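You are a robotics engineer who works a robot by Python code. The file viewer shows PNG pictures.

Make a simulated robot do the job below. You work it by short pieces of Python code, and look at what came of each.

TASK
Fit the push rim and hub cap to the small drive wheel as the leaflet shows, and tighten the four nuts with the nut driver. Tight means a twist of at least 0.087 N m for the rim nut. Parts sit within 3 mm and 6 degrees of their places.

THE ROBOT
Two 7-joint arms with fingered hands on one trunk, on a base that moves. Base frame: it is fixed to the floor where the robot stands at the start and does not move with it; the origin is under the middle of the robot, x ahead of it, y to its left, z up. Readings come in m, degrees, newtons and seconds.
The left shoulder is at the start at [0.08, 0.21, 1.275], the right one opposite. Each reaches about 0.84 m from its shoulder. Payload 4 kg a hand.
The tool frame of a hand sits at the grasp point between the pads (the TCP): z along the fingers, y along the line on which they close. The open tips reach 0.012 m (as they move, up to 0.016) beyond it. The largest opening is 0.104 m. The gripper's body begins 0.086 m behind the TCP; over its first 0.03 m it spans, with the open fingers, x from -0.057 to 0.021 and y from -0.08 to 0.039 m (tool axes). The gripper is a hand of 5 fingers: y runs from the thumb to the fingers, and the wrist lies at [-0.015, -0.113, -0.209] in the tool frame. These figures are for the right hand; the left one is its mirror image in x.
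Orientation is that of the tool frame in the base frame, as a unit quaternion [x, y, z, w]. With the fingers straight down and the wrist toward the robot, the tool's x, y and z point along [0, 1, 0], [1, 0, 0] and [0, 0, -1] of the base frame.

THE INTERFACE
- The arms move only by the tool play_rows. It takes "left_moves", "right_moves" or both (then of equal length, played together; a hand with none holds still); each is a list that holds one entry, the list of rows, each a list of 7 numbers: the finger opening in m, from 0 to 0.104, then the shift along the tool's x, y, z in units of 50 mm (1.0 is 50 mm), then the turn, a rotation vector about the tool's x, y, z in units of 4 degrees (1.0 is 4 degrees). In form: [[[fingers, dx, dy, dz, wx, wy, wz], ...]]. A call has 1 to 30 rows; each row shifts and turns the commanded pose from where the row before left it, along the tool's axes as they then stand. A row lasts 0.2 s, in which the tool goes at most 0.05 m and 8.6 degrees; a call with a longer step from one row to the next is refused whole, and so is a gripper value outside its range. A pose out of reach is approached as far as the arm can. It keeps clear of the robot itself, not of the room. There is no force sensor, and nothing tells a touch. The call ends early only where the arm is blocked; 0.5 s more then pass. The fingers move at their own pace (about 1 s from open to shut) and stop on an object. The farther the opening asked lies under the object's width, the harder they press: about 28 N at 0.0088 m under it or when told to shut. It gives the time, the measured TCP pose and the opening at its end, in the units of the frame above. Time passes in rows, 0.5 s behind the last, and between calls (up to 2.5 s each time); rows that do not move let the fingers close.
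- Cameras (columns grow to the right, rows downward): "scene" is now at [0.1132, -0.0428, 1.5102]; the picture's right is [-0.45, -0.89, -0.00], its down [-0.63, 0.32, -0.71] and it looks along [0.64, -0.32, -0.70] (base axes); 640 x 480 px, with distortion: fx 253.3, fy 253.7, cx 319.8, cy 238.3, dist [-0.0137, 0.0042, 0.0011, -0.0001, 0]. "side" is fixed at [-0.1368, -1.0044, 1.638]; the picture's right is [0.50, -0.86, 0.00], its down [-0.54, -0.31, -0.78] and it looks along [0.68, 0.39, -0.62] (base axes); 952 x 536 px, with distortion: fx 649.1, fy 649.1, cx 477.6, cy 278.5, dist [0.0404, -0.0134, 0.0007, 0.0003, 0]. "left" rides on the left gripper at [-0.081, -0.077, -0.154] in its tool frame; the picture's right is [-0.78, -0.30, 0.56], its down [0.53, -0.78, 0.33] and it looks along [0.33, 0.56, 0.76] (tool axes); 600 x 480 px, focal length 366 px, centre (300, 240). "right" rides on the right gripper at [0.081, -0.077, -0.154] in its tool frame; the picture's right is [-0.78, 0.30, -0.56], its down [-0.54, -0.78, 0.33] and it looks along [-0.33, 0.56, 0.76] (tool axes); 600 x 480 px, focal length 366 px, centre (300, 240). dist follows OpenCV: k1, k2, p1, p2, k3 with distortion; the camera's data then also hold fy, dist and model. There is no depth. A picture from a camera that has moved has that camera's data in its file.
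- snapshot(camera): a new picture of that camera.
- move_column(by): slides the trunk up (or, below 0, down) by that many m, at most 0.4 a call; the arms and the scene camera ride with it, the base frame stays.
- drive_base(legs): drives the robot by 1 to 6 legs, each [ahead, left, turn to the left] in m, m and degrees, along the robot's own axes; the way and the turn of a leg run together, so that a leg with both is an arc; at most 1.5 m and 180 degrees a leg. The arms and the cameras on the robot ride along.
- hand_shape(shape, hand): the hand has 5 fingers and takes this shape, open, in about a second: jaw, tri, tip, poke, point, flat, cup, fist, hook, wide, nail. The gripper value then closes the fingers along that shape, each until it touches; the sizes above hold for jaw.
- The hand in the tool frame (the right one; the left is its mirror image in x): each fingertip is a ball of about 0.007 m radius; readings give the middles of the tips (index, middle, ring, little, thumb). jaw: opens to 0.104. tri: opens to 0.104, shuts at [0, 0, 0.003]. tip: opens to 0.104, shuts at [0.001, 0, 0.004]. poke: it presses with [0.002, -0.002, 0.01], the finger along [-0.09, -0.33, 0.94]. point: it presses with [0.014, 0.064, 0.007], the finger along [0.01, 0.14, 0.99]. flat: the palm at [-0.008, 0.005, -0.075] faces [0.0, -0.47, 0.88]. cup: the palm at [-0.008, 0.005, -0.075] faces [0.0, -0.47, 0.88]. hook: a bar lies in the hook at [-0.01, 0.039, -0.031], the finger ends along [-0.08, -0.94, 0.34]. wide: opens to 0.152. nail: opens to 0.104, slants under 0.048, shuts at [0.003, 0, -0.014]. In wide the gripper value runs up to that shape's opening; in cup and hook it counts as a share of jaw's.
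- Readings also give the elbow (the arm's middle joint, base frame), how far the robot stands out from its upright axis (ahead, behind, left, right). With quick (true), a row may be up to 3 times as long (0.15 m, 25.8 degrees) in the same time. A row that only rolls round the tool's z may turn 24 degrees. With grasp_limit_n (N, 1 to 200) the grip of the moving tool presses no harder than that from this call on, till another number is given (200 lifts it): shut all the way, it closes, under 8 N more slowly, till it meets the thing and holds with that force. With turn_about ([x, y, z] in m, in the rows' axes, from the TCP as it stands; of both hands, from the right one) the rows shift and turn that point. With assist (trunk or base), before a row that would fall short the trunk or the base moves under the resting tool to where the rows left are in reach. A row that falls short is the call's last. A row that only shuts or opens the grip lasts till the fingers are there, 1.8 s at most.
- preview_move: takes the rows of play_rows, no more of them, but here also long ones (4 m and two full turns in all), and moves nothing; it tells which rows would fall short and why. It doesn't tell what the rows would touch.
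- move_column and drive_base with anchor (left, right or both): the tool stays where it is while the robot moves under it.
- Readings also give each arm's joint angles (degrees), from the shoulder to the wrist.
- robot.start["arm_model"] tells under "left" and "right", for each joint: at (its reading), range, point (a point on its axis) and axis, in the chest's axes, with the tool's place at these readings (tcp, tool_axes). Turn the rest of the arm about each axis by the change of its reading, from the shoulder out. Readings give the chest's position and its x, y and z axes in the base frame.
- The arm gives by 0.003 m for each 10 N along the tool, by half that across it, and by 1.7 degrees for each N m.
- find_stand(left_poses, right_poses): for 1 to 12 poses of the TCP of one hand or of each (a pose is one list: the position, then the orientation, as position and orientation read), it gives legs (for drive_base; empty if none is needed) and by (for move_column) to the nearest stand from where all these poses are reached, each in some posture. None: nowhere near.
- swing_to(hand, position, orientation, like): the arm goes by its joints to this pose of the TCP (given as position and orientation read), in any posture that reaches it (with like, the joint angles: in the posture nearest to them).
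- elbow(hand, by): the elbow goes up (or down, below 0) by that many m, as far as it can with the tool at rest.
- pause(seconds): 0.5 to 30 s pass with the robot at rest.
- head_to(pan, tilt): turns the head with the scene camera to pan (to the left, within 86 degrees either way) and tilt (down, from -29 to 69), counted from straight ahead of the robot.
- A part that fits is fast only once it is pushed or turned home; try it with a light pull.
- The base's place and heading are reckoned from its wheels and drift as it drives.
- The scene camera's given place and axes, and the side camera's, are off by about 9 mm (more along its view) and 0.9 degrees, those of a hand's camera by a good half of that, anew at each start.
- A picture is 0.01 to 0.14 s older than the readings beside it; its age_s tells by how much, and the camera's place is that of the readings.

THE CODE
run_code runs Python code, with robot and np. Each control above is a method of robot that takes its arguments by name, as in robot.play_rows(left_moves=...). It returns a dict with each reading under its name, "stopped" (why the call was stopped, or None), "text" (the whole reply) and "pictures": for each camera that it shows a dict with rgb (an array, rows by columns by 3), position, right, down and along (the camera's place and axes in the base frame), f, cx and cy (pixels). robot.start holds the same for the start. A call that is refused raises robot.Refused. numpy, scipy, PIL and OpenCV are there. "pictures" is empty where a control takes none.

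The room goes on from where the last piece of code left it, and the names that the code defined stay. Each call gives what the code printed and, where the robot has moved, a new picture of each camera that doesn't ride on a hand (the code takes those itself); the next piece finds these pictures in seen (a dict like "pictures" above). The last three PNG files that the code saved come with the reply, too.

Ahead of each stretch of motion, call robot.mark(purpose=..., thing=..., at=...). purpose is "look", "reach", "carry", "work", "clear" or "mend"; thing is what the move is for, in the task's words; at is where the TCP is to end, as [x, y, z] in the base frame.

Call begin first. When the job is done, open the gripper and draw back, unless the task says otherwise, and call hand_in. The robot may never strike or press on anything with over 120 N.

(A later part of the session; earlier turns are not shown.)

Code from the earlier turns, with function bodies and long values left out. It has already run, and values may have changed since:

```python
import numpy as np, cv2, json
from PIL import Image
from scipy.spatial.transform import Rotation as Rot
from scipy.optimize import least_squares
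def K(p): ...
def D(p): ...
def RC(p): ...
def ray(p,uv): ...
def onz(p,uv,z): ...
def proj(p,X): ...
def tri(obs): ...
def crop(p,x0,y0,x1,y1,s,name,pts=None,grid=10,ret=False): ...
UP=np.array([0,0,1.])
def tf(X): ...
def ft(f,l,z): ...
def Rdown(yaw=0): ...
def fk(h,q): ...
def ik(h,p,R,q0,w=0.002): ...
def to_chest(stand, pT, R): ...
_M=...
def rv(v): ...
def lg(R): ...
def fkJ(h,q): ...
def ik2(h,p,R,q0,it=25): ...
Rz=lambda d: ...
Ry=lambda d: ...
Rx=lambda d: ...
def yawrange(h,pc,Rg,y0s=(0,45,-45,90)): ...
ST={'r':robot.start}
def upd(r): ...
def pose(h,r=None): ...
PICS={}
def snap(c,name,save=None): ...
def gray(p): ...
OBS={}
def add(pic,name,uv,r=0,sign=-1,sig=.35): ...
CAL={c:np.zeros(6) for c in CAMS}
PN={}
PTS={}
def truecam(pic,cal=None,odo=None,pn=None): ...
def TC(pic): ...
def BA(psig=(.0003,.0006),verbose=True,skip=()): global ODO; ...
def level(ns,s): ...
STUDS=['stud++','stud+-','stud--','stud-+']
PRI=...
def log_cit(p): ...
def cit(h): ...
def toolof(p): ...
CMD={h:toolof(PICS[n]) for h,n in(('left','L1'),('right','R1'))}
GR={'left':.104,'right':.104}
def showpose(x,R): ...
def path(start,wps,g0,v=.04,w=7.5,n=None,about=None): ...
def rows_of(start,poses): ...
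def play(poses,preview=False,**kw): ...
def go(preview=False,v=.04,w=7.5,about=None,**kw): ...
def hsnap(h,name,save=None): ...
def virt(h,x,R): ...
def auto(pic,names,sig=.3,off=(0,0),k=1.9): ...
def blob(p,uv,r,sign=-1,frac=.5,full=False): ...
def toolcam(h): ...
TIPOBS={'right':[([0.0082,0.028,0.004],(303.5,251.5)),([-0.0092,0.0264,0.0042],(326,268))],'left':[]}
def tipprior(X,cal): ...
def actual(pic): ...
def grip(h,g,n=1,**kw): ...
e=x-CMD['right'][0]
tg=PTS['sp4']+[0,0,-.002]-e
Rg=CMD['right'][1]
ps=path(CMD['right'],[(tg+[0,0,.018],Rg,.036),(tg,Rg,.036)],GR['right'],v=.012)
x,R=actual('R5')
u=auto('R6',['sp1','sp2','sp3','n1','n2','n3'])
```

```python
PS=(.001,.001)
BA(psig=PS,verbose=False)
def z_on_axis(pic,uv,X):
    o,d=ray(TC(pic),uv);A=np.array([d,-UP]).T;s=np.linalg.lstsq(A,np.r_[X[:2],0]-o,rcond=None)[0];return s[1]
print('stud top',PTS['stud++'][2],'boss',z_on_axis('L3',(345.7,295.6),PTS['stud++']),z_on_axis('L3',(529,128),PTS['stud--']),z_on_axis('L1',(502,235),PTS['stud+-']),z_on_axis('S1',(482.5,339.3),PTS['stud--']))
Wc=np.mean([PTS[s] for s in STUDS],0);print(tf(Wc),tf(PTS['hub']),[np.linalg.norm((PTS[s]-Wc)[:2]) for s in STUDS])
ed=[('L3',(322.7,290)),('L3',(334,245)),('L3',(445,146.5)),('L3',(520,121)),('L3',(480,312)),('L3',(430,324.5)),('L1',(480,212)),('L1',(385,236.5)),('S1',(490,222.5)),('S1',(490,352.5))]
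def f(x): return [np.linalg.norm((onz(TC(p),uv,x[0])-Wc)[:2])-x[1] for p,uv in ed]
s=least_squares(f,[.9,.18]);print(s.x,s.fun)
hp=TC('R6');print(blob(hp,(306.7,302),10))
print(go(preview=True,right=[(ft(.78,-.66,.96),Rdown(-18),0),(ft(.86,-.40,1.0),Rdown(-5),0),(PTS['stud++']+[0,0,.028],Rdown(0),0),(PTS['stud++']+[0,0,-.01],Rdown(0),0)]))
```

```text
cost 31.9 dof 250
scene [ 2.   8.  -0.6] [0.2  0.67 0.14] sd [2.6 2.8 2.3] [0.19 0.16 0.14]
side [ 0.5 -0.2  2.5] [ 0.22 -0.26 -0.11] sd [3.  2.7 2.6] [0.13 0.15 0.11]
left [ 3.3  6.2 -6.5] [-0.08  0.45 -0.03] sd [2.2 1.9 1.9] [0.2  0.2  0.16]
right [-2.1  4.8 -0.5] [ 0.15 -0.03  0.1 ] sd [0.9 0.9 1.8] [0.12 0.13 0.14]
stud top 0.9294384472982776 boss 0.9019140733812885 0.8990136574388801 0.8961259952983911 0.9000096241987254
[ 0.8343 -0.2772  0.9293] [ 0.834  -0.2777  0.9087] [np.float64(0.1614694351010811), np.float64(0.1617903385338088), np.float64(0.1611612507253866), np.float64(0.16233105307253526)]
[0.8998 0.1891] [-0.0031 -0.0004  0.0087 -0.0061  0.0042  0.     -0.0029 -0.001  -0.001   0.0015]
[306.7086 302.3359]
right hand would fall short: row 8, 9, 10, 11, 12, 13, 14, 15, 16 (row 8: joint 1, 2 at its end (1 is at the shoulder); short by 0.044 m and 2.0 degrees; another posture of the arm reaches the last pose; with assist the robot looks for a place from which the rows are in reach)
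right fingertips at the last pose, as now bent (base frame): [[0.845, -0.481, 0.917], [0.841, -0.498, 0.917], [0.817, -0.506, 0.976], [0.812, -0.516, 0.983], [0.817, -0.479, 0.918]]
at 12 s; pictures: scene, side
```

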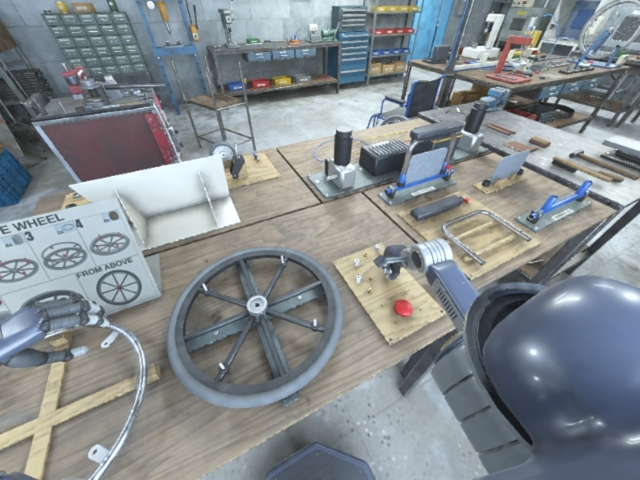

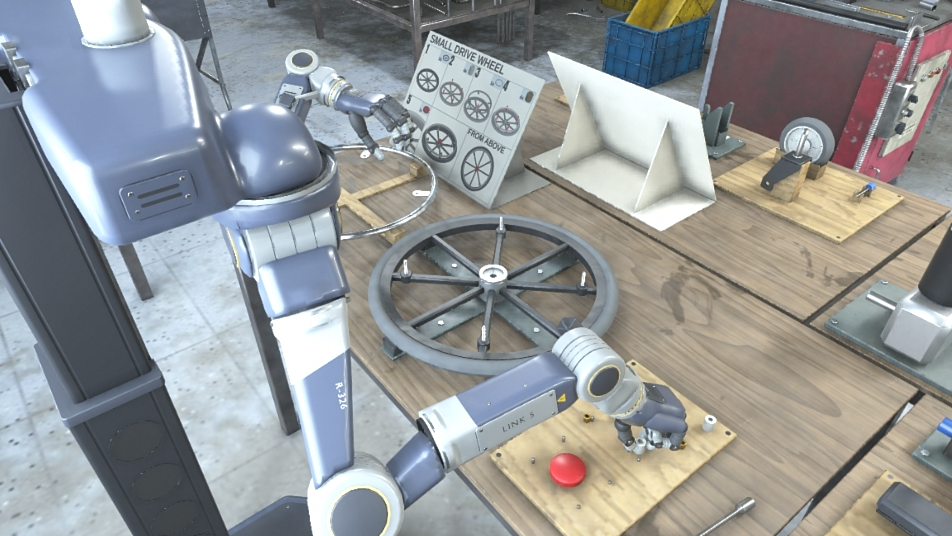

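```python
print(ST['r']['right_joint angles'],tf(ST['r']['right_elbow']))
def chest(r=None):
    r=r or ST['r'];return np.array(r['chest position']),Rot.from_matrix(np.array(r['chest axes']).T).as_matrix()
def sols(h,x,R,n=40,seed=0,dz=0):
    c,Rc=chest();c=c+[0,0,dz];rng=np.random.default_rng(seed);rg=_M[h]['rg'];out=[]
    for i in range(n):
        q,e=ik2(h,Rc.T@(x-c),Rc.T@R,rng.uniform(rg[:,0],rg[:,1])*.8,50)
        if e<.001 and not any(np.abs(q-o[0]).max()<25 for o in out): out.append((q,tf(c+Rc@fkJ(h,q)[3][3]),np.min(np.minimum(q-rg[:,0],rg[:,1]-q))))
    return sorted(out,key=lambda o:-o[2])
for nm,x,R in[('sp4',PTS['sp4'],Rdown(-20)),('mid',ft(.82,-.45,1.03),Rdown(0)),('s++',PTS['stud++'],Rdown(10))]:
    print(nm)
    for q,e,m in sols('right',x,R)[:8]: print(np.round(q),e,round(m))
```

```text
[-80.8, -37.2, 96.0, 94.5, 31.5, -60.3, 9.7] [ 0.3657 -0.6053  1.032 ]
sp4
[ 56.  14. -17.  94.  16. -72. -19.] [ 0.4429 -0.4771  0.9804] 43
[ 23.  15.  24.  94.  11. -74. -27.] [ 0.4742 -0.4432  0.981 ] 41
[-12.  31.  75.  94.  -3. -75. -48.] [ 0.5588 -0.379   1.015 ] 40
[-81. -38.  96.  94.  32. -60.  10.] [ 0.3699 -0.6049  1.0378] 26
[ -2.  82. 123.  94. 146.  58.  78.] [ 0.7151 -0.3993  1.2444] 18
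[  89.   78. -119.   94. -139.   35. -126.] [ 0.4025 -0.7228  1.2219] 18
[  90.   77. -118.   94.   41.  -35.   53.] [ 0.3993 -0.7214  1.2159] 17
[ -82.  -56.   79.   94. -141.   49. -152.] [ 0.3635 -0.6739  1.1122] 10
mid
[ 64.  66. -82. 114.  44. -79.  44.] [ 0.518  -0.6813  1.15  ] 33
[-50.  84.  95. 114. -48. -73. -70.] [ 0.5945 -0.1861  1.2482] 33
[  63.   93. -101.  114. -124.   58. -117.] [ 0.5335 -0.7038  1.2977] 31
[-49.  94. 101. 114. 128.  65. 103.] [ 0.6006 -0.1906  1.3022] 30
[-47.  56.  75. 114. -32. -92. -48.] [ 0.5696 -0.2353  1.1018] 23
[-38. 120. 123. 114. -59. -42. -96.] [ 0.6087 -0.2595  1.4357] 4
s++
[  3.  70. -88.  60.  41. -59.  59.] [ 0.6986 -0.4611  1.1747] 54
[-53.  54.  54.  60. -40. -59.  -2.] [ 0.5455 -0.2285  1.0904] 54
[-38.  45.  18.  60. -21. -67.  12.] [ 0.5715 -0.3001  1.0513] 48
[-60.  72.  91.  60. -65. -44. -17.] [ 0.5448 -0.171   1.1844] 47
[ -5.  52. -50.  60.  15. -68.  40.] [ 0.6479 -0.4225  1.0828] 47
[   1.   82. -109.   60. -124.   50. -111.] [ 0.7153 -0.4515  1.2426] 38
[-57.  85. 114.  60.  96.  32. 158.] [ 0.5665 -0.167   1.2582] 14
[ -40.   46.   22.   60.  158.   67. -169.] [ 0.5685 -0.2939  1.0529] 3
at 12 s; pictures: none, as the robot has not moved
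```

```python
c,Rc=chest();q0=np.array(ST['r']['right_joint angles'])
x1=CMD['right'][0]+[0,0,.10];qa,e=ik2('right',Rc.T@(x1-c),Rc.T@CMD['right'][1],q0);print(qa,e)
xm=ft(.86,-.27,1.02);Rm=Rdown(10)
for qi in([10,50,-55,90,25,-80,30],[0,45,-35,90,15,-80,20]):
    qb,e=ik2('right',Rc.T@(xm-c),Rc.T@Rm,np.array(qi,float));print(np.round(qb),e,tf(c+Rc@fkJ('right',qb)[3][3]))
    for a in np.linspace(0,1,6):
        x,R,_,Pp=fkJ('right',qa+(qb-qa)*a);print('  ',tf(c+Rc@x),np.round(np.degrees(np.arccos(-R[2,2]))),tf(c+Rc@Pp[3]))
```

```text
[-86.9767 -46.9225 107.1708 102.5187  39.4835 -75.0392  14.0089] 9.275988479701524e-17
[ 28.  63. -76.  99.  35. -84.  52.] 5.745974317735226e-16 [ 0.6429 -0.569   1.1362]
   [ 0.7738 -0.6777  0.9774] 0.0 [ 0.3866 -0.6415  1.0669]
   [ 0.6841 -0.4643  0.8208] 33.0 [ 0.3423 -0.5384  1.0067]
   [ 0.7056 -0.234   0.8756] 54.0 [ 0.3862 -0.4403  0.9771]
   [ 0.7637 -0.1229  1.0123] 53.0 [ 0.4932 -0.4043  0.9858]
   [ 0.8089 -0.1289  1.0721] 33.0 [ 0.6013 -0.4565  1.0397]
   [ 0.86 -0.27  1.02] 0.0 [ 0.6429 -0.569   1.1362]
[ 22.  51. -61.  99.  24. -90.  40.] 2.794387547499669e-16 [ 0.62   -0.5288  1.078 ]
   [ 0.7738 -0.6777  0.9774] 0.0 [ 0.3866 -0.6415  1.0669]
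   [ 0.6764 -0.5026  0.8197] 29.0 [ 0.3397 -0.5496  1.0123]
   [ 0.681  -0.2952  0.8336] 47.0 [ 0.3675 -0.4573  0.9809]
   [ 0.7446 -0.1781  0.9369] 46.0 [ 0.4546 -0.411   0.9779]
   [ 0.8074 -0.1709  1.0162] 29.0 [ 0.5571 -0.4378  1.0098]
   [ 0.86 -0.27  1.02] 0.0 [ 0.62   -0.5288  1.078 ]
at 12 s; pictures: none, as the robot has not moved
```

```python
def ikfix(h,p,R,q0,j,val):
    idx=[i for i in range(7) if i!=j];q=np.array(q0,float);q[j]=val
    for k in range(30):
        x,B,J,_=fkJ(h,q);e=np.r_[p-x,lg(R@B.T)];Jr=J[:,idx]
        dq=np.linalg.solve(Jr.T@Jr+1e-6*np.eye(6),Jr.T@e);dq*=min(1,.3/(np.abs(dq).max()+1e-9));q[idx]+=np.degrees(dq)
    x,B,_,_=fkJ(h,q);return q,np.linalg.norm(np.r_[p-x,lg(R@B.T)])
for zl in(.12,):
  x1=CMD['right'][0]+[0,0,zl];qa,e=ik2('right',Rc.T@(x1-c),Rc.T@CMD['right'][1],q0)
  for pm,yaw in[((.87,-.27,1.03),10),((.86,-.40,1.02),0),((.85,-.50,1.02),-10)]:
    q=np.array([0,40,-20,90,10,-90,20.]);print(pm)
    for q3 in range(-20,81,20):
        q,e=ikfix('right',Rc.T@(ft(*pm)-c),Rc.T@Rdown(yaw),q,2,q3)
        tr=np.array([tf(c+Rc@fkJ('right',qa+(q-qa)*a)[0]) for a in np.linspace(0,1,11)])
        print('  ',np.round(q),'%.0e'%e,'minz %.3f'%tr[:,2].min(),tr[tr[:,2].argmin()],tr[5])
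```

```text
(0.87, -0.27, 1.03)
   [ -5.  37. -20.  97.   3. -96.  16.] 2e-16 minz 0.799 [ 0.6562 -0.4123  0.799 ] [ 0.6734 -0.3419  0.8127]
   [-20.  36.   0.  97.  -6. -96.   7.] 4e-16 minz 0.800 [ 0.6663 -0.4494  0.8002] [ 0.6788 -0.3834  0.8054]
   [-35.  37.  20.  97. -15. -95.  -2.] 2e-16 minz 0.806 [ 0.693  -0.4144  0.8065] [ 0.693  -0.4144  0.8065]
   [-49.  43.  40.  97. -24. -91. -12.] 3e-16 minz 0.812 [ 0.7126 -0.4356  0.8119] [ 0.7126 -0.4356  0.8119]
   [-61.  53.  60.  97. -36. -84. -23.] 5e-16 minz 0.818 [ 0.735  -0.4473  0.8182] [ 0.735  -0.4473  0.8182]
   [-68.  70.  80.  97. -50. -72. -37.] 6e-16 minz 0.822 [ 0.7567 -0.4525  0.8218] [ 0.7567 -0.4525  0.8218]
(0.86, -0.4, 1.02)
   [ 14.  31. -20. 105.   6. -97.  10.] 3e-16 minz 0.810 [ 0.6493 -0.4532  0.8098] [ 0.6714 -0.3953  0.8221]
   [ -2.  29.   0. 105.  -1. -98.   2.] 3e-16 minz 0.814 [ 0.6571 -0.4872  0.8137] [ 0.6729 -0.4333  0.8183]
   [-18.  31.  20. 105.  -9. -97.  -6.] 8e-17 minz 0.822 [ 0.6721 -0.5128  0.822 ] [ 0.684  -0.463   0.8221]
   [-33.  36.  40. 105. -17. -95. -16.] 4e-16 minz 0.830 [ 0.7013 -0.4843  0.8296] [ 0.7013 -0.4843  0.8296]
   [-46.  46.  60. 105. -27. -90. -28.] 4e-16 minz 0.838 [ 0.7224 -0.4969  0.8375] [ 0.7224 -0.4969  0.8375]
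   [-55.  64.  80. 105. -41. -79. -44.] 1e-15 minz 0.842 [ 0.7451 -0.5016  0.8424] [ 0.7451 -0.5016  0.8424]
(0.85, -0.5, 1.02)
   [ 28.  30. -20. 106.   8. -97.   7.] 3e-16 minz 0.812 [ 0.6455 -0.4741  0.8121] [ 0.6728 -0.4245  0.8249]
   [ 12.  29.   0. 106.   1. -98.  -1.] 4e-16 minz 0.816 [ 0.6497 -0.5082  0.8159] [ 0.6694 -0.4618  0.8211]
   [ -4.  30.  20. 106.  -6. -98.  -9.] 3e-16 minz 0.824 [ 0.6619 -0.5346  0.8242] [ 0.6766 -0.4922  0.8247]
   [-19.  35.  40. 106. -14. -96. -19.] 3e-16 minz 0.832 [ 0.6908 -0.5152  0.832 ] [ 0.6908 -0.5152  0.832 ]
   [-33.  45.  60. 106. -25. -92. -31.] 4e-16 minz 0.840 [ 0.7097 -0.5302  0.8397] [ 0.7097 -0.5302  0.8397]
   [-41.  64.  80. 106. -39. -81. -48.] 3e-16 minz 0.844 [ 0.7314 -0.5375  0.8442] [ 0.7314 -0.5375  0.8442]
at 12 s; pictures: none, as the robot has not moved
```

```python
x0,R0_=CMD['right'];s=PTS['stud--']
print(go(preview=True,right=[(x0+[0,0,.04],R0_,0),(ft(.755,-.57,.985),R0_,0),(ft(.725,-.44,.985),R0_,0),(s+[0,0,.028],R0_,0),(s+[0,0,-.012],R0_,0)]).split('\n')[0])
robot.mark(purpose='carry',thing='spacer',at=(s+[0,0,-.012]).tolist())
go(right=[(x0+[0,0,.035],R0_,0),(ft(.76,-.60,.975),R0_,0),(ft(.728,-.46,.985),R0_,0)],v=.035)
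print(ST['r']['right_joint angles'])
hsnap('right','R7','a.png')
p=TC('R7');u=proj(p,[PTS[n] for n in STUDS+['hub','bolt3']]);print(u);print(blob(p,(306.7,302),10))
```

```text
every row is in reach
right t 14.9 tf [ 0.7305 -0.4584  0.9878] yaw/tilts [-19.96   0.     0.  ] err [2.5 1.6 2.8] w 0.0099 stop None
[-101.0, -32.2, 88.0, 130.9, 8.5, -98.8, 45.6]
R7 cam-derived tf [ 0.7287 -0.458   0.9866] yaw/tilts [-20.03  -0.01   0.08] vs cmd [0.7 2.  1.6] [ 0.08 -0.03 -0.03]
[[-269.8267 -223.8398]
 [ 196.0208   30.1259]
 [ 136.4892  320.3991]
 [-979.7844  183.1947]
 [ -48.6219   90.2017]
 [ 155.8464  194.304 ]]
[309.7632 303.5737]
at 15 s; pictures: scene, side, a.png
```

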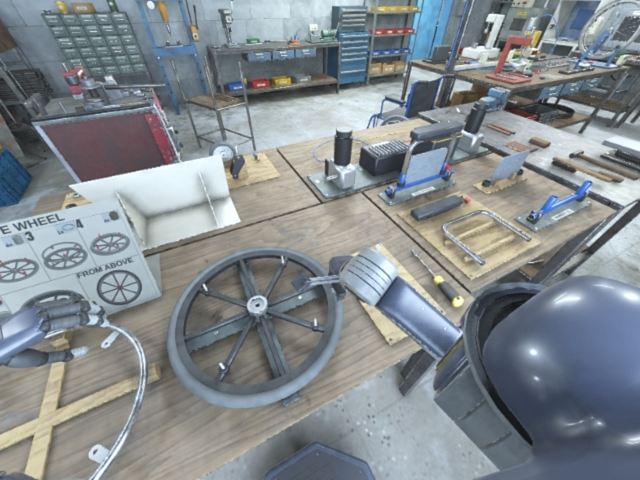

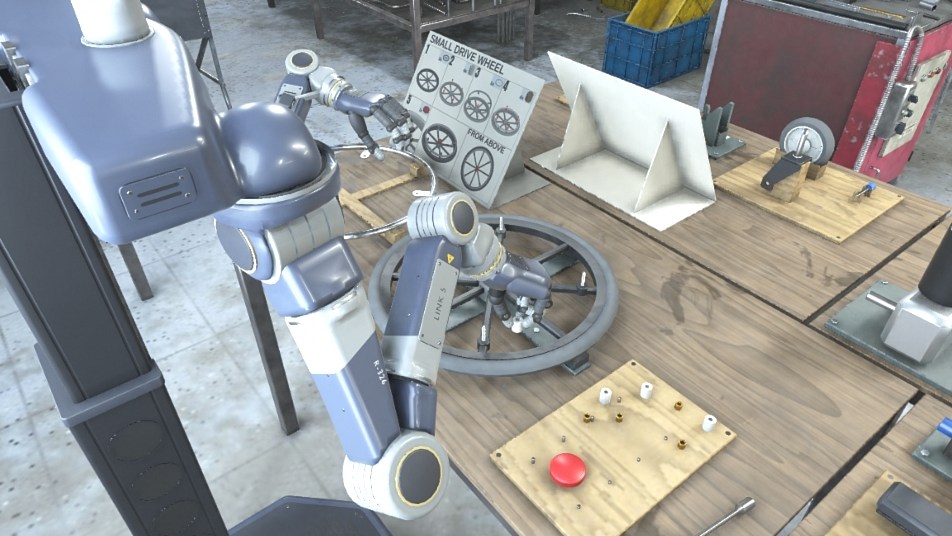

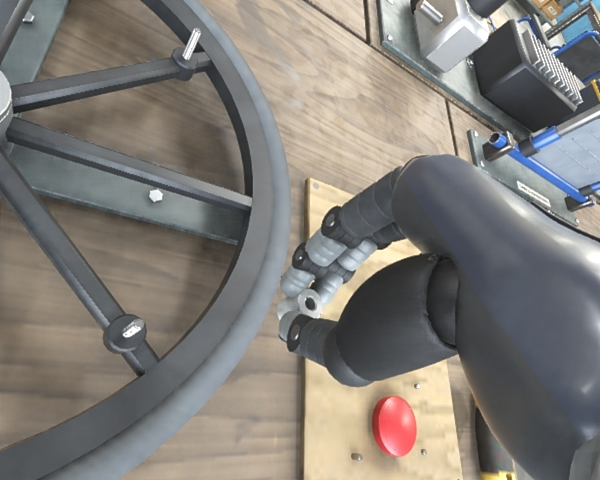

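```python
print(ST['r']['right_fingertips'])
crop(PICS['R7'],255,245,365,360,8,'a.png')
crop(PICS['R7'],95,300,165,365,10,'b.png')
crop(PICS['R7'],10,0,230,215,4,'c.png')
```

```text
[[0.0087, 0.0061, 0.0025], [-0.0091, 0.0106, 0.0025], [-0.0249, -0.0035, -0.0656], [-0.0372, -0.0064, -0.0719], [0.0005, -0.0132, 0.0015]]
at 15 s; pictures: a.png, b.png, c.png
```

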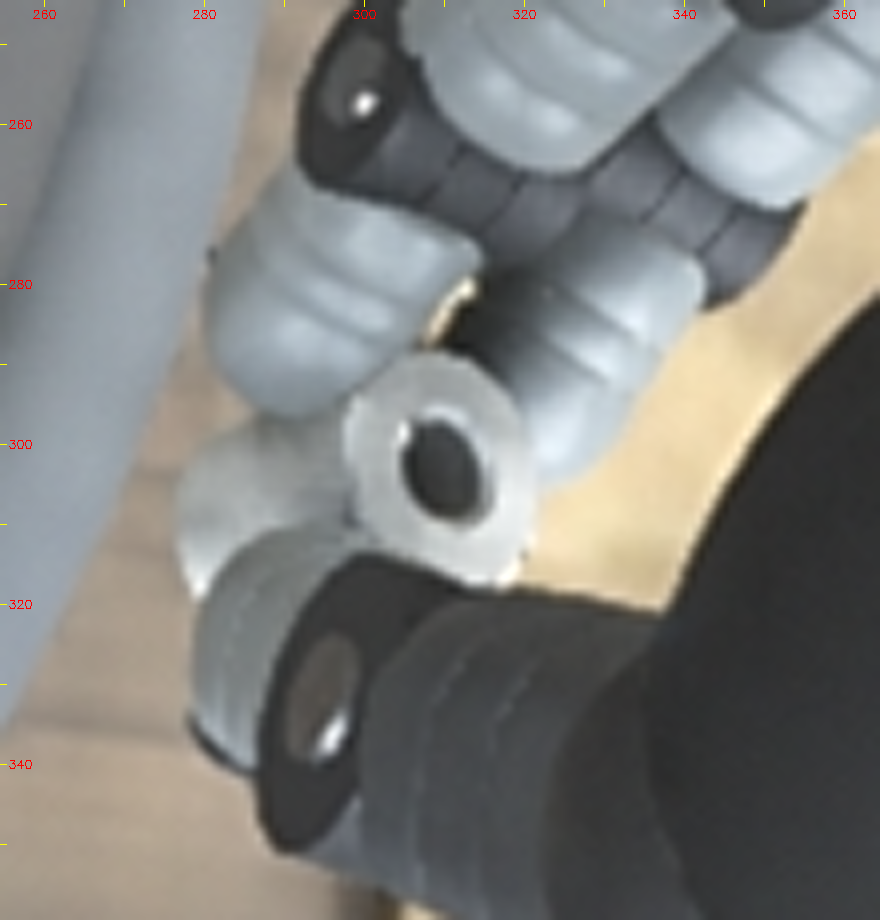

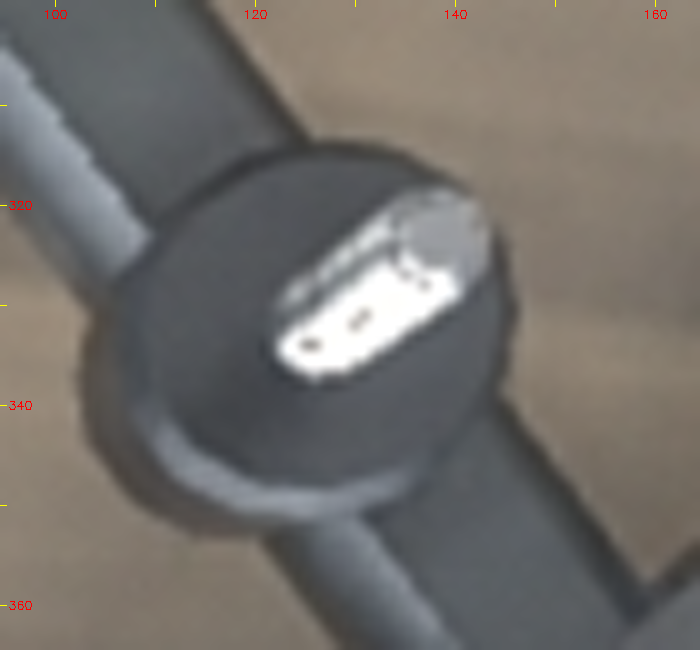

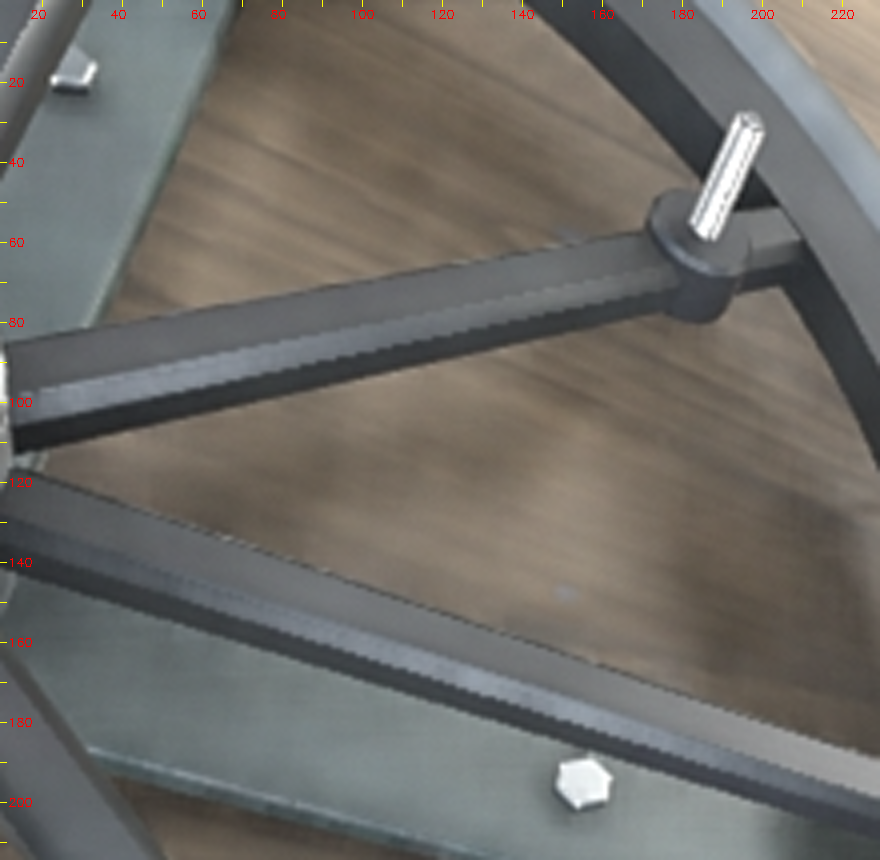

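```python
add('R7','stud--',(138.5,323.0),sig=.35);add('R7','stud+-',(196.3,29.8),sig=.4);add('R7','bolt3',(155.3,194.6),sig=.4);add('R7','bolt2',(28.6,16.3),sig=.6);add('R7','b1',(316,185),5,sig=.4)
BA(psig=PS,verbose=False)
def samp(img,pts):
    pts=np.asarray(pts,np.float32);sh=pts.shape[:-1];q=pts.reshape(-1,1,2)
    return cv2.remap(img,q[...,0],q[...,1],cv2.INTER_CUBIC,borderMode=cv2.BORDER_REPLICATE).reshape(*sh,-1)
def edgefit(img,cam,model,x0,sig,wins=(3,2,1.5,1.2),mask=None,show=None,minG=4):
    """model(x)->(P,T): 3D edge points and a second point along each edge"""
    im=cv2.GaussianBlur(img.astype(np.float32),(0,0),.5);x=np.array(x0,float);x0=np.array(x0,float);sig=np.array(sig,float)
    for w in wins:
        Pm,Tm=model(x);u=proj(cam,Pm);t=proj(cam,Tm)-u;t/=np.linalg.norm(t,axis=1,keepdims=True);n=t[:,::-1]*[1,-1]
        ds=np.arange(-w-.5,w+.51,.1);pr=samp(im,u[:,None]+ds[None,:,None]*n[:,None])
        g=np.linalg.norm(pr[:,10:]-pr[:,:-10],axis=2)/np.sqrt(3);dd=ds[5:-5];i=(g*(1-.25*(dd/w)**2)).argmax(1);G=g[np.arange(len(g)),i]
        i=np.array([max(0,k-4)+g[j,max(0,k-4):k+5].argmax() for j,k in enumerate(i)])
        ok=(G>minG)&(i>0)&(i<len(dd)-1)
        if mask is not None: ok&=mask(u)
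        e=u+dd[i][:,None]*n;wt=np.clip(G/15,0,1)
        def f(x): 
            r=((proj(cam,model(x)[0])-e)*n).sum(1)[ok]*wt[ok]/.3
            return np.r_[r/(1+r**2/4)**.375,(x-x0)/sig]
        s=least_squares(f,x,x_scale=sig);x=s.x
    sd=np.sqrt(np.diag(np.linalg.inv(s.jac.T@s.jac)))
    if show:
        (x0_,y0_,x1_,y1_),sc,nm=show;c=crop(img,x0_,y0_,x1_,y1_,sc,None,ret=True)
        for a,b,o in zip(proj(cam,model(x)[0]),e,ok):
            cv2.circle(c,tuple(np.round((a-[x0_-.5,y0_-.5])*sc).astype(int).tolist()),1,(255,0,255),-1)
            if o: cv2.circle(c,tuple(np.round((b-[x0_-.5,y0_-.5])*sc).astype(int).tolist()),1,(0,200,0),-1)
        Image.fromarray(c).save(nm)
    return x,sd,np.sqrt(np.mean((((proj(cam,model(x)[0])-e)*n).sum(1)[ok])**2)),ok.sum()
def cylpts(cam,top,ax,r,h,rb=None,n=36,bottom=True,topc=True):
    ax=ax/np.linalg.norm(ax);v=cam['position']-top;a=v-ax*(v@ax);d=np.linalg.norm(a);a/=d;b=np.cross(ax,a)
    C=lambda th,r,z:top+z*ax+r*(np.outer(np.cos(th),a)+np.outer(np.sin(th),b))
    th=np.linspace(0,2*np.pi,n,endpoint=False);ts=np.arccos(min(.99,r/d));Pm=[];Tm=[]
    if topc: Pm+=[C(th,r,0)];Tm+=[C(th+.02,r,0)]
    if rb: Pm+=[C(th[::2],rb,0)];Tm+=[C(th[::2]+.02,rb,0)]
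    if bottom: tb=np.linspace(-ts,ts,n//2);Pm+=[C(tb,r,h)];Tm+=[C(tb+.02,r,h)]
    for sg in(-1,1):
        for z in np.linspace(.1,.9,8)*h: Pm+=[C(np.array([sg*ts]),r,z)];Tm+=[C(np.array([sg*ts]),r,z+.0003)]
    return np.vstack(Pm),np.vstack(Tm)
cam=toolcam('right');x,R=actual('R5');t5=R.T@(PTS['sp4']-x);a5=R.T@-UP;print(t5,a5)
print(edgefit(PICS['R5']['rgb'],cam,lambda x:cylpts(cam,x[:3],np.array([x[3],x[4],1]),x[5],x[6],x[7]),np.r_[t5,a5[:2],.008,.02,.0033],[.001,.001,.0001,.003,.003,.001,.002,.001],show=((265,275,330,335),12,'a.png')))
```

```text
cost 35.8 dof 260
scene [ 3.1  8.2 -0.1] [0.23 0.61 0.18] sd [2.3 2.6 2.2] [0.18 0.14 0.13]
side [ 0.4 -0.2  2.1] [ 0.22 -0.23 -0.1 ] sd [2.8 2.6 2.4] [0.12 0.13 0.11]
left [ 3.2  6.1 -6.3] [-0.05  0.47 -0.07] sd [2.1 1.8 1.8] [0.2  0.2  0.15]
right [-2.2  4.6 -0.1] [ 0.15 -0.01  0.1 ] sd [0.8 0.8 1.7] [0.12 0.11 0.13]
[-0.0013 -0.0004 -0.0018] [-0.0026 -0.0046  1.    ]
(array([-0.0012, -0.0002, -0.0018,  0.0003, -0.0034,  0.008 ,  0.0189,  0.0033]), array([0.0001, 0.0001, 0.0001, 0.0026, 0.0026, 0.    , 0.0002, 0.    ]), np.float64(0.3211703635162282), np.int64(86))
at 15 s; pictures: a.png
```

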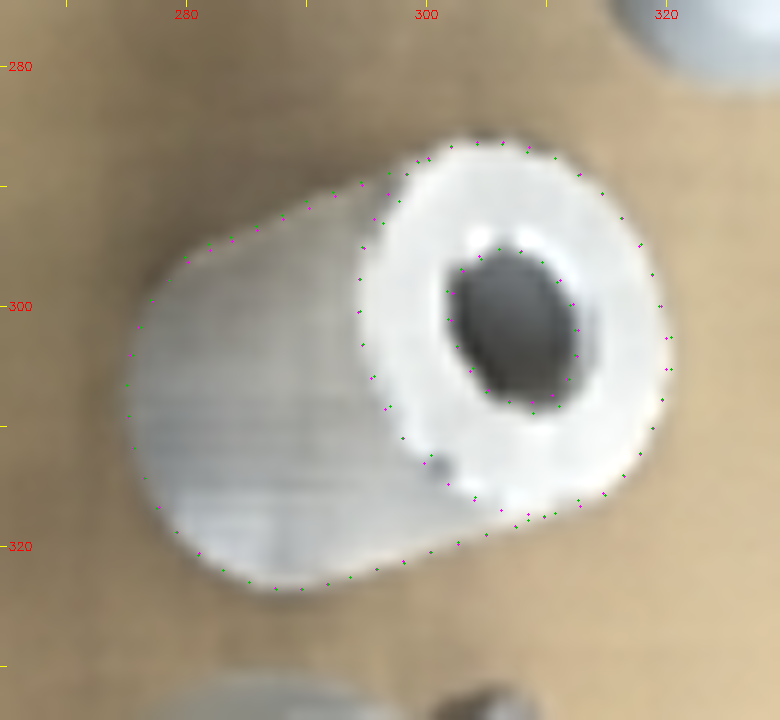

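```python
def spmask(u): return ~(((u[:,1]>308.5)&(u[:,0]>283)&(u[:,0]<303))|((u[:,1]>312.5)&(u[:,0]>277)&(u[:,0]<308))|(u[:,1]>316))
def fitsp(pic,x0,show=None,mask=spmask,zs=.0006):
    cam=toolcam('right')
    x,sd,rms,n=edgefit(PICS[pic]['rgb'],cam,lambda x:cylpts(cam,x[:3],np.array([x[3],x[4],1]),.008,.0189,.0033),x0,[.002,.002,zs,.15,.15],mask=mask,show=show and((262,275,335,335),12,show))
    ax=np.r_[x[3:5],1];ax/=np.linalg.norm(ax);print(pic,'top',np.round(x[:3]*1e3,2),'tilt',np.round(np.degrees(x[3:5]),1),'bottom',np.round((x[:3]+ax*.0195)*1e3,2),'sd',np.round(sd[:3]*1e3,2),np.round(np.degrees(sd[3:]),1),round(rms,2),n)
    return x,ax
x6,a6=fitsp('R6',[-.001,-.0005,-.0018,0,0],'a.png')
x7,a7=fitsp('R7',[-.003,-.0005,-.0018,.05,0],'b.png')
x,R=actual('R7');print(showpose(x,R),tf(CMD['right'][0]),tf(PTS['stud--']))
```

```text
R6 top [-1.19 -0.49 -1.48] tilt [0.6 0.4] bottom [-0.99 -0.36 18.02] sd [0.22 0.23 0.41] [0.3 0.5] 0.35 60
R7 top [-3.14 -0.1  -1.43] tilt [ 1.7 -3.7] bottom [-2.55 -1.36 18.02] sd [0.25 0.26 0.47] [0.4 0.5] 0.4 54
tf [ 0.7292 -0.4577  0.9865] yaw/tilts [-20.03  -0.01   0.09] [ 0.728 -0.46   0.985] [ 0.719  -0.3912  0.9298]
at 15 s; pictures: a.png, b.png
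```

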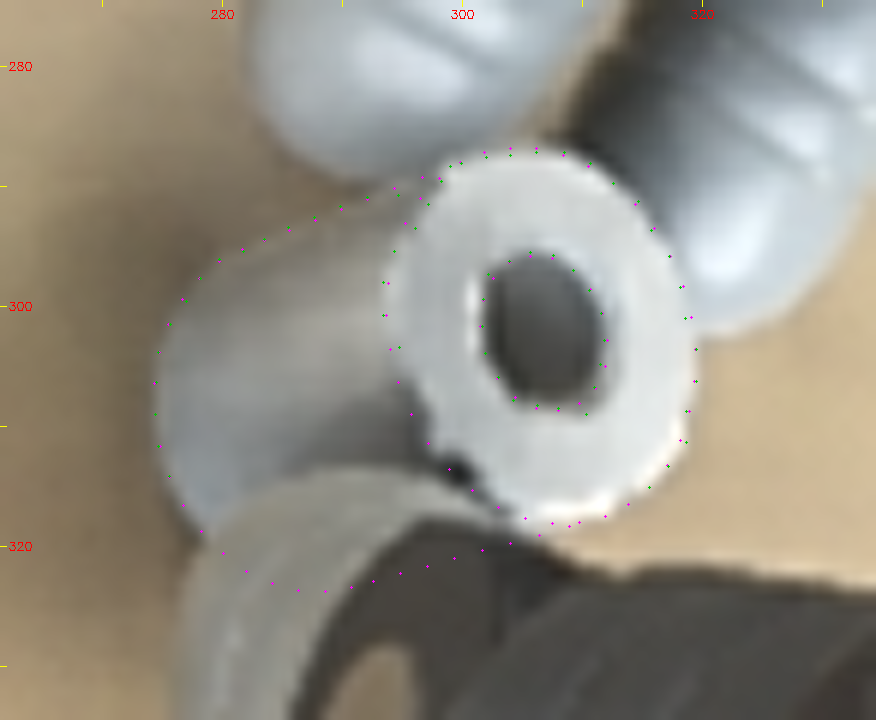

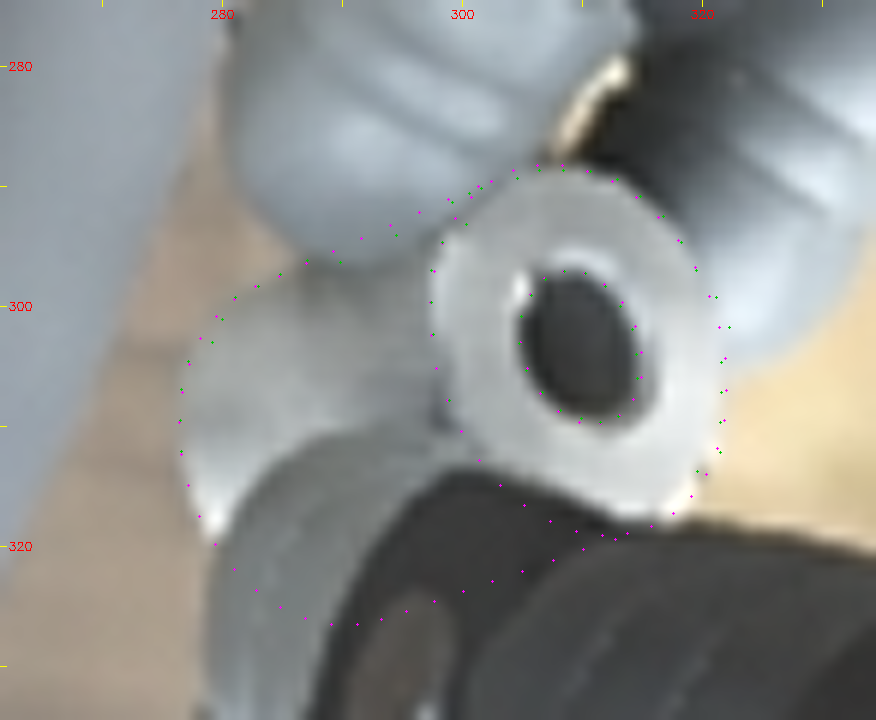

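```python
def align(R,a):
    w=R@a;ax=np.cross(w,-UP);s=np.linalg.norm(ax)
    return R if s<1e-9 else rv(ax/s*np.arcsin(s))@R
b7=x7[:3]+a7*.0195
x,R=actual('R7');e=x-CMD['right'][0];eR=R@CMD['right'][1].T
Rg=align(R,a7);tg=PTS['stud--']+[0,0,.024]-Rg@b7
go(right=[(tg-e,eR.T@Rg,0)],v=.025)
hsnap('right','R8','a.png');hsnap('left','L8');snap('side','S8')
x8,a8=fitsp('R8',x7)
p=TC('R8');u=proj(p,[PTS['stud--'],PTS['stud--']-[0,0,.03],PTS['bolt3'],PTS['stud+-']]);print(u)
crop(p,215,275,335,360,9,'b.png',u)
crop(PICS['L8'],470,50,560,150,9,'c.png')
```

```text
right t 16.2 tf [ 0.7193 -0.391   0.9706] yaw/tilts [-19.84  -2.74  -2.93] err [ 0.2 -0.3  0.4] w 0.01 stop None
R8 cam-derived tf [ 0.719  -0.3895  0.9712] yaw/tilts [-19.95  -2.69  -2.94] vs cmd [-0.1  1.1  1. ] [ 0.12  0.12 -0.03]
L8 cam-derived tf [0.8196 0.0196 1.0497] yaw/tilts [-65.76 -32.63 -14.01] vs cmd [-0.4 -0.4 -0.3] [-0.2   0.12  0.08]
R8 top [-3.26 -0.07 -1.42] tilt [ 2.8 -2.2] bottom [-2.3  -0.81 18.05] sd [0.23 0.24 0.44] [0.3 0.4] 0.33 51
[[263.8693 318.4979]
 [239.654  328.2555]
 [232.4081 206.3656]
 [272.5272  59.4179]]
at 16 s; pictures: scene, side, a.png, b.png, c.png
```

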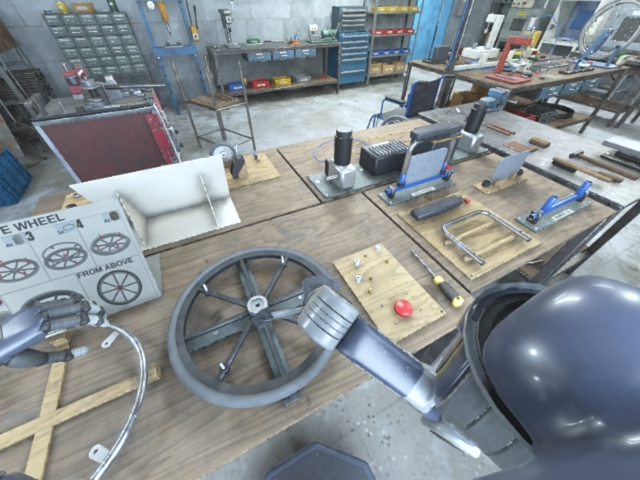

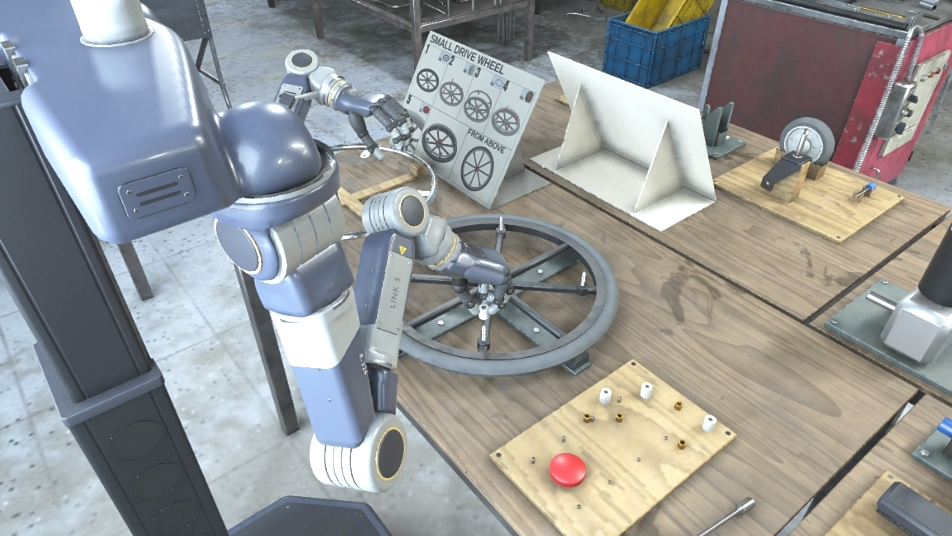

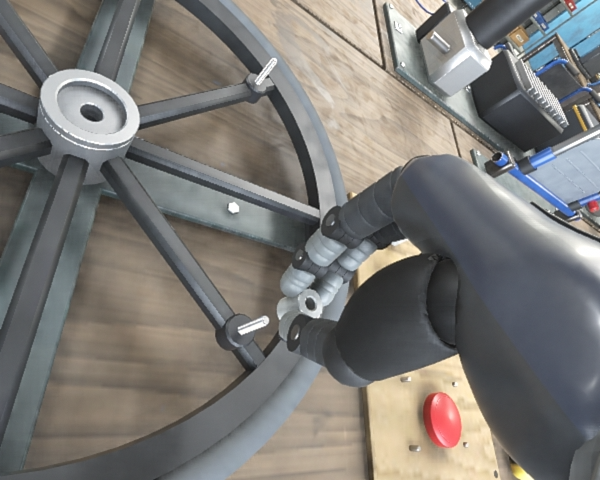

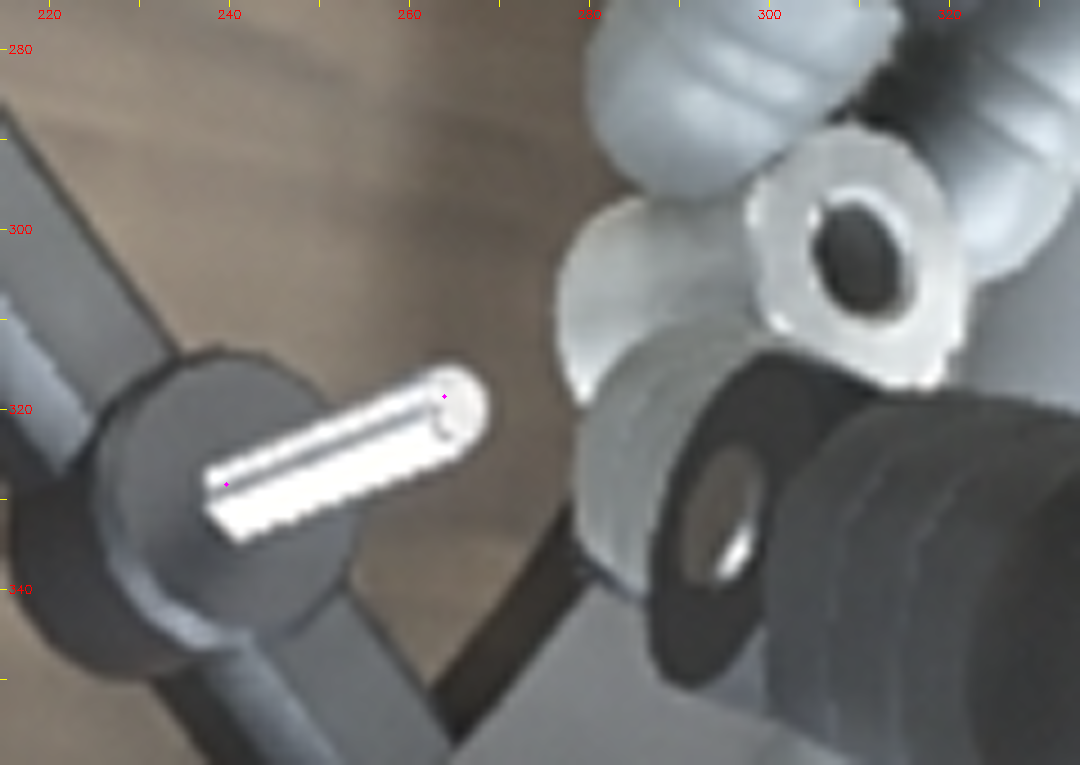

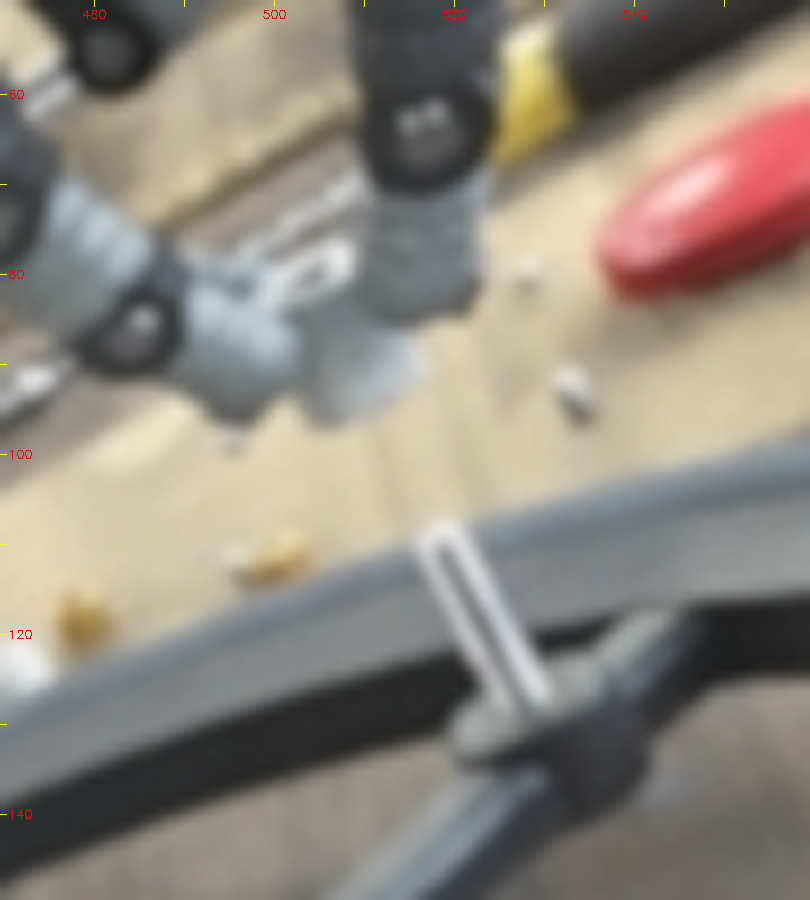

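```python
def fitstud(pic,n,show=None,mask=None,h=.029):
    p=TC(pic);X=PTS[n];v=(X-p['position']);v/=np.linalg.norm(v);e1=np.cross(v,UP);e1/=np.linalg.norm(e1);e2=np.cross(v,e1)
    def model(x):
        top=X+e1*x[0]+e2*x[1];ax=-UP;vv=p['position']-top;a=vv-ax*(vv@ax);a/=np.linalg.norm(a);b=np.cross(ax,a)
        C=lambda th,r,z:top+z*ax+r*(np.outer(np.cos(th),a)+np.outer(np.sin(th),b))
        th=np.linspace(np.pi*.55,np.pi*1.45,14);Pm=[C(th,x[2]-.0003,0)];Tm=[C(th+.02,x[2]-.0003,0)]
        for sg in(-1,1):
            for z in np.linspace(.003,.018,8): Pm+=[C(np.array([sg*np.pi/2]),x[2],z)];Tm+=[C(np.array([sg*np.pi/2]),x[2],z+.0003)]
        return np.vstack(Pm),np.vstack(Tm)
    u=proj(p,X)[0];d=np.linalg.norm(X-p['position']);k=p['f']/d*.003
    x,sd,rms,m=edgefit(p['rgb'],p,model,[0,0,.003],[.003,.003,.0002],wins=(min(3,k*.8),min(2,k*.6),1.2),mask=mask,show=show and((int(u[0])-30,int(u[1])-30,int(u[0])+30,int(u[1])+30),12,show))
    uv=proj(p,X+e1*x[0]+e2*x[1])[0];print(pic,n,np.round(uv,2),np.round(uv-u,2),'r %.2f'%(x[2]*1e3),round(rms,2),m);return uv
add('R8','stud--',fitstud('R8','stud--','a.png'),sig=.25);add('R8','stud+-',fitstud('R8','stud+-'),sig=.35);add('R7','stud+-',fitstud('R7','stud+-'),sig=.35)
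auto('R8',['bolt3']);print(add('R8','hub',(91,113),16,sig=.6))
for n in['stud++','stud+-','stud--']:
    add('L8',n,fitstud('L8',n,'b.png' if n=='stud--' else None),sig=.4);add('L3',n,fitstud('L3',n),sig=.4)
for n in['hub','bolt1','bolt2']:
    sh=np.mean([OBS[('L8',k)][0]-OBS[('L3',k)][0] for k in['stud++','stud+-','stud--']],0);add('L8',n,OBS[('L3',n)][0]+sh,sig=.8)
print(sh)
BA(psig=PS,verbose=False)
x,R=actual('R8');print(showpose(x,R));b8=x8[:3]+a8*.0195;W=x+R@b8
print('bottom-stud',np.round(tf(W-PTS['stud--'])*1e3,2),'axis',np.degrees(tf(R@a8)[:2]))
u=proj(TC('L8'),[x+R@x8[:3],W,PTS['stud--']]);print(u)
p=TC('S8');p.update({k:TC('S1')[k] for k in('position','right','down','along')});us=proj(p,[x+R@x8[:3],W,PTS['stud--']]);print(us)
Image.fromarray(np.hstack([crop(PICS['L8'],485,65,545,135,10,None,u,ret=True),crop(p,460,285,520,355,10,None,us,ret=True)])).save('c.png')
```

```text
R8 stud-- [265.3  320.18] [1.43 1.68] r 2.75 0.29 30
R8 stud+- [274.24  59.61] [1.71 0.19] r 2.97 0.23 30
R7 stud+- [197.14  30.46] [0.74 0.47] r 3.05 0.23 30
bolt3 [233.4 207.1] [0.9 0.7]; 
[ 91.318  112.6602]
L8 stud++ [332.2  279.53] [-0.51 -1.73] r 3.19 0.17 30
L3 stud++ [332.12 280.12] [-0.13 -0.35] r 3.19 0.24 30
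L8 stud+- [371.72 187.81] [1.17 0.09] r 3.02 0.24 22
L3 stud+- [370.8  187.19] [0.73 0.16] r 3.15 0.28 22
L8 stud-- [519.   110.95] [0.23 1.01] r 3.38 0.34 29
L3 stud-- [517.77 108.87] [-0.33 -0.16] r 3.38 0.29 29
[0.7486 0.7023]
cost 44.8 dof 280
scene [ 3.9  8.5 -0.3] [0.26 0.55 0.19] sd [2.2 2.6 2.1] [0.18 0.14 0.12]
side [1.2 0.4 1.5] [ 0.25 -0.28 -0.11] sd [2.7 2.6 2.3] [0.12 0.13 0.1 ]
left [ 3.8  7.7 -7.5] [ 0.12  0.35 -0.17] sd [2.  1.7 1.7] [0.17 0.17 0.12]
right [-2.2  4.7  0.2] [ 0.2  -0.03  0.1 ] sd [0.8 0.8 1.6] [0.11 0.11 0.12]
L8 rms 0.45 [0.1 0.6 0.2] [-0.03  0.04  0.02] [('stud++', [0.7, 0.9])]
tf [ 0.7199 -0.3894  0.9702] yaw/tilts [-19.94  -2.68  -2.94]
bottom-stud [ 0.42 -1.   21.95] axis [1.631  0.4861]
[[504.3623  82.3703]
 [510.8492  95.8534]
 [518.8835 110.3683]]
[[483.6939 306.9714]
 [483.8468 316.0884]
 [483.1945 326.1071]]
at 16 s; pictures: a.png, b.png, c.png
```

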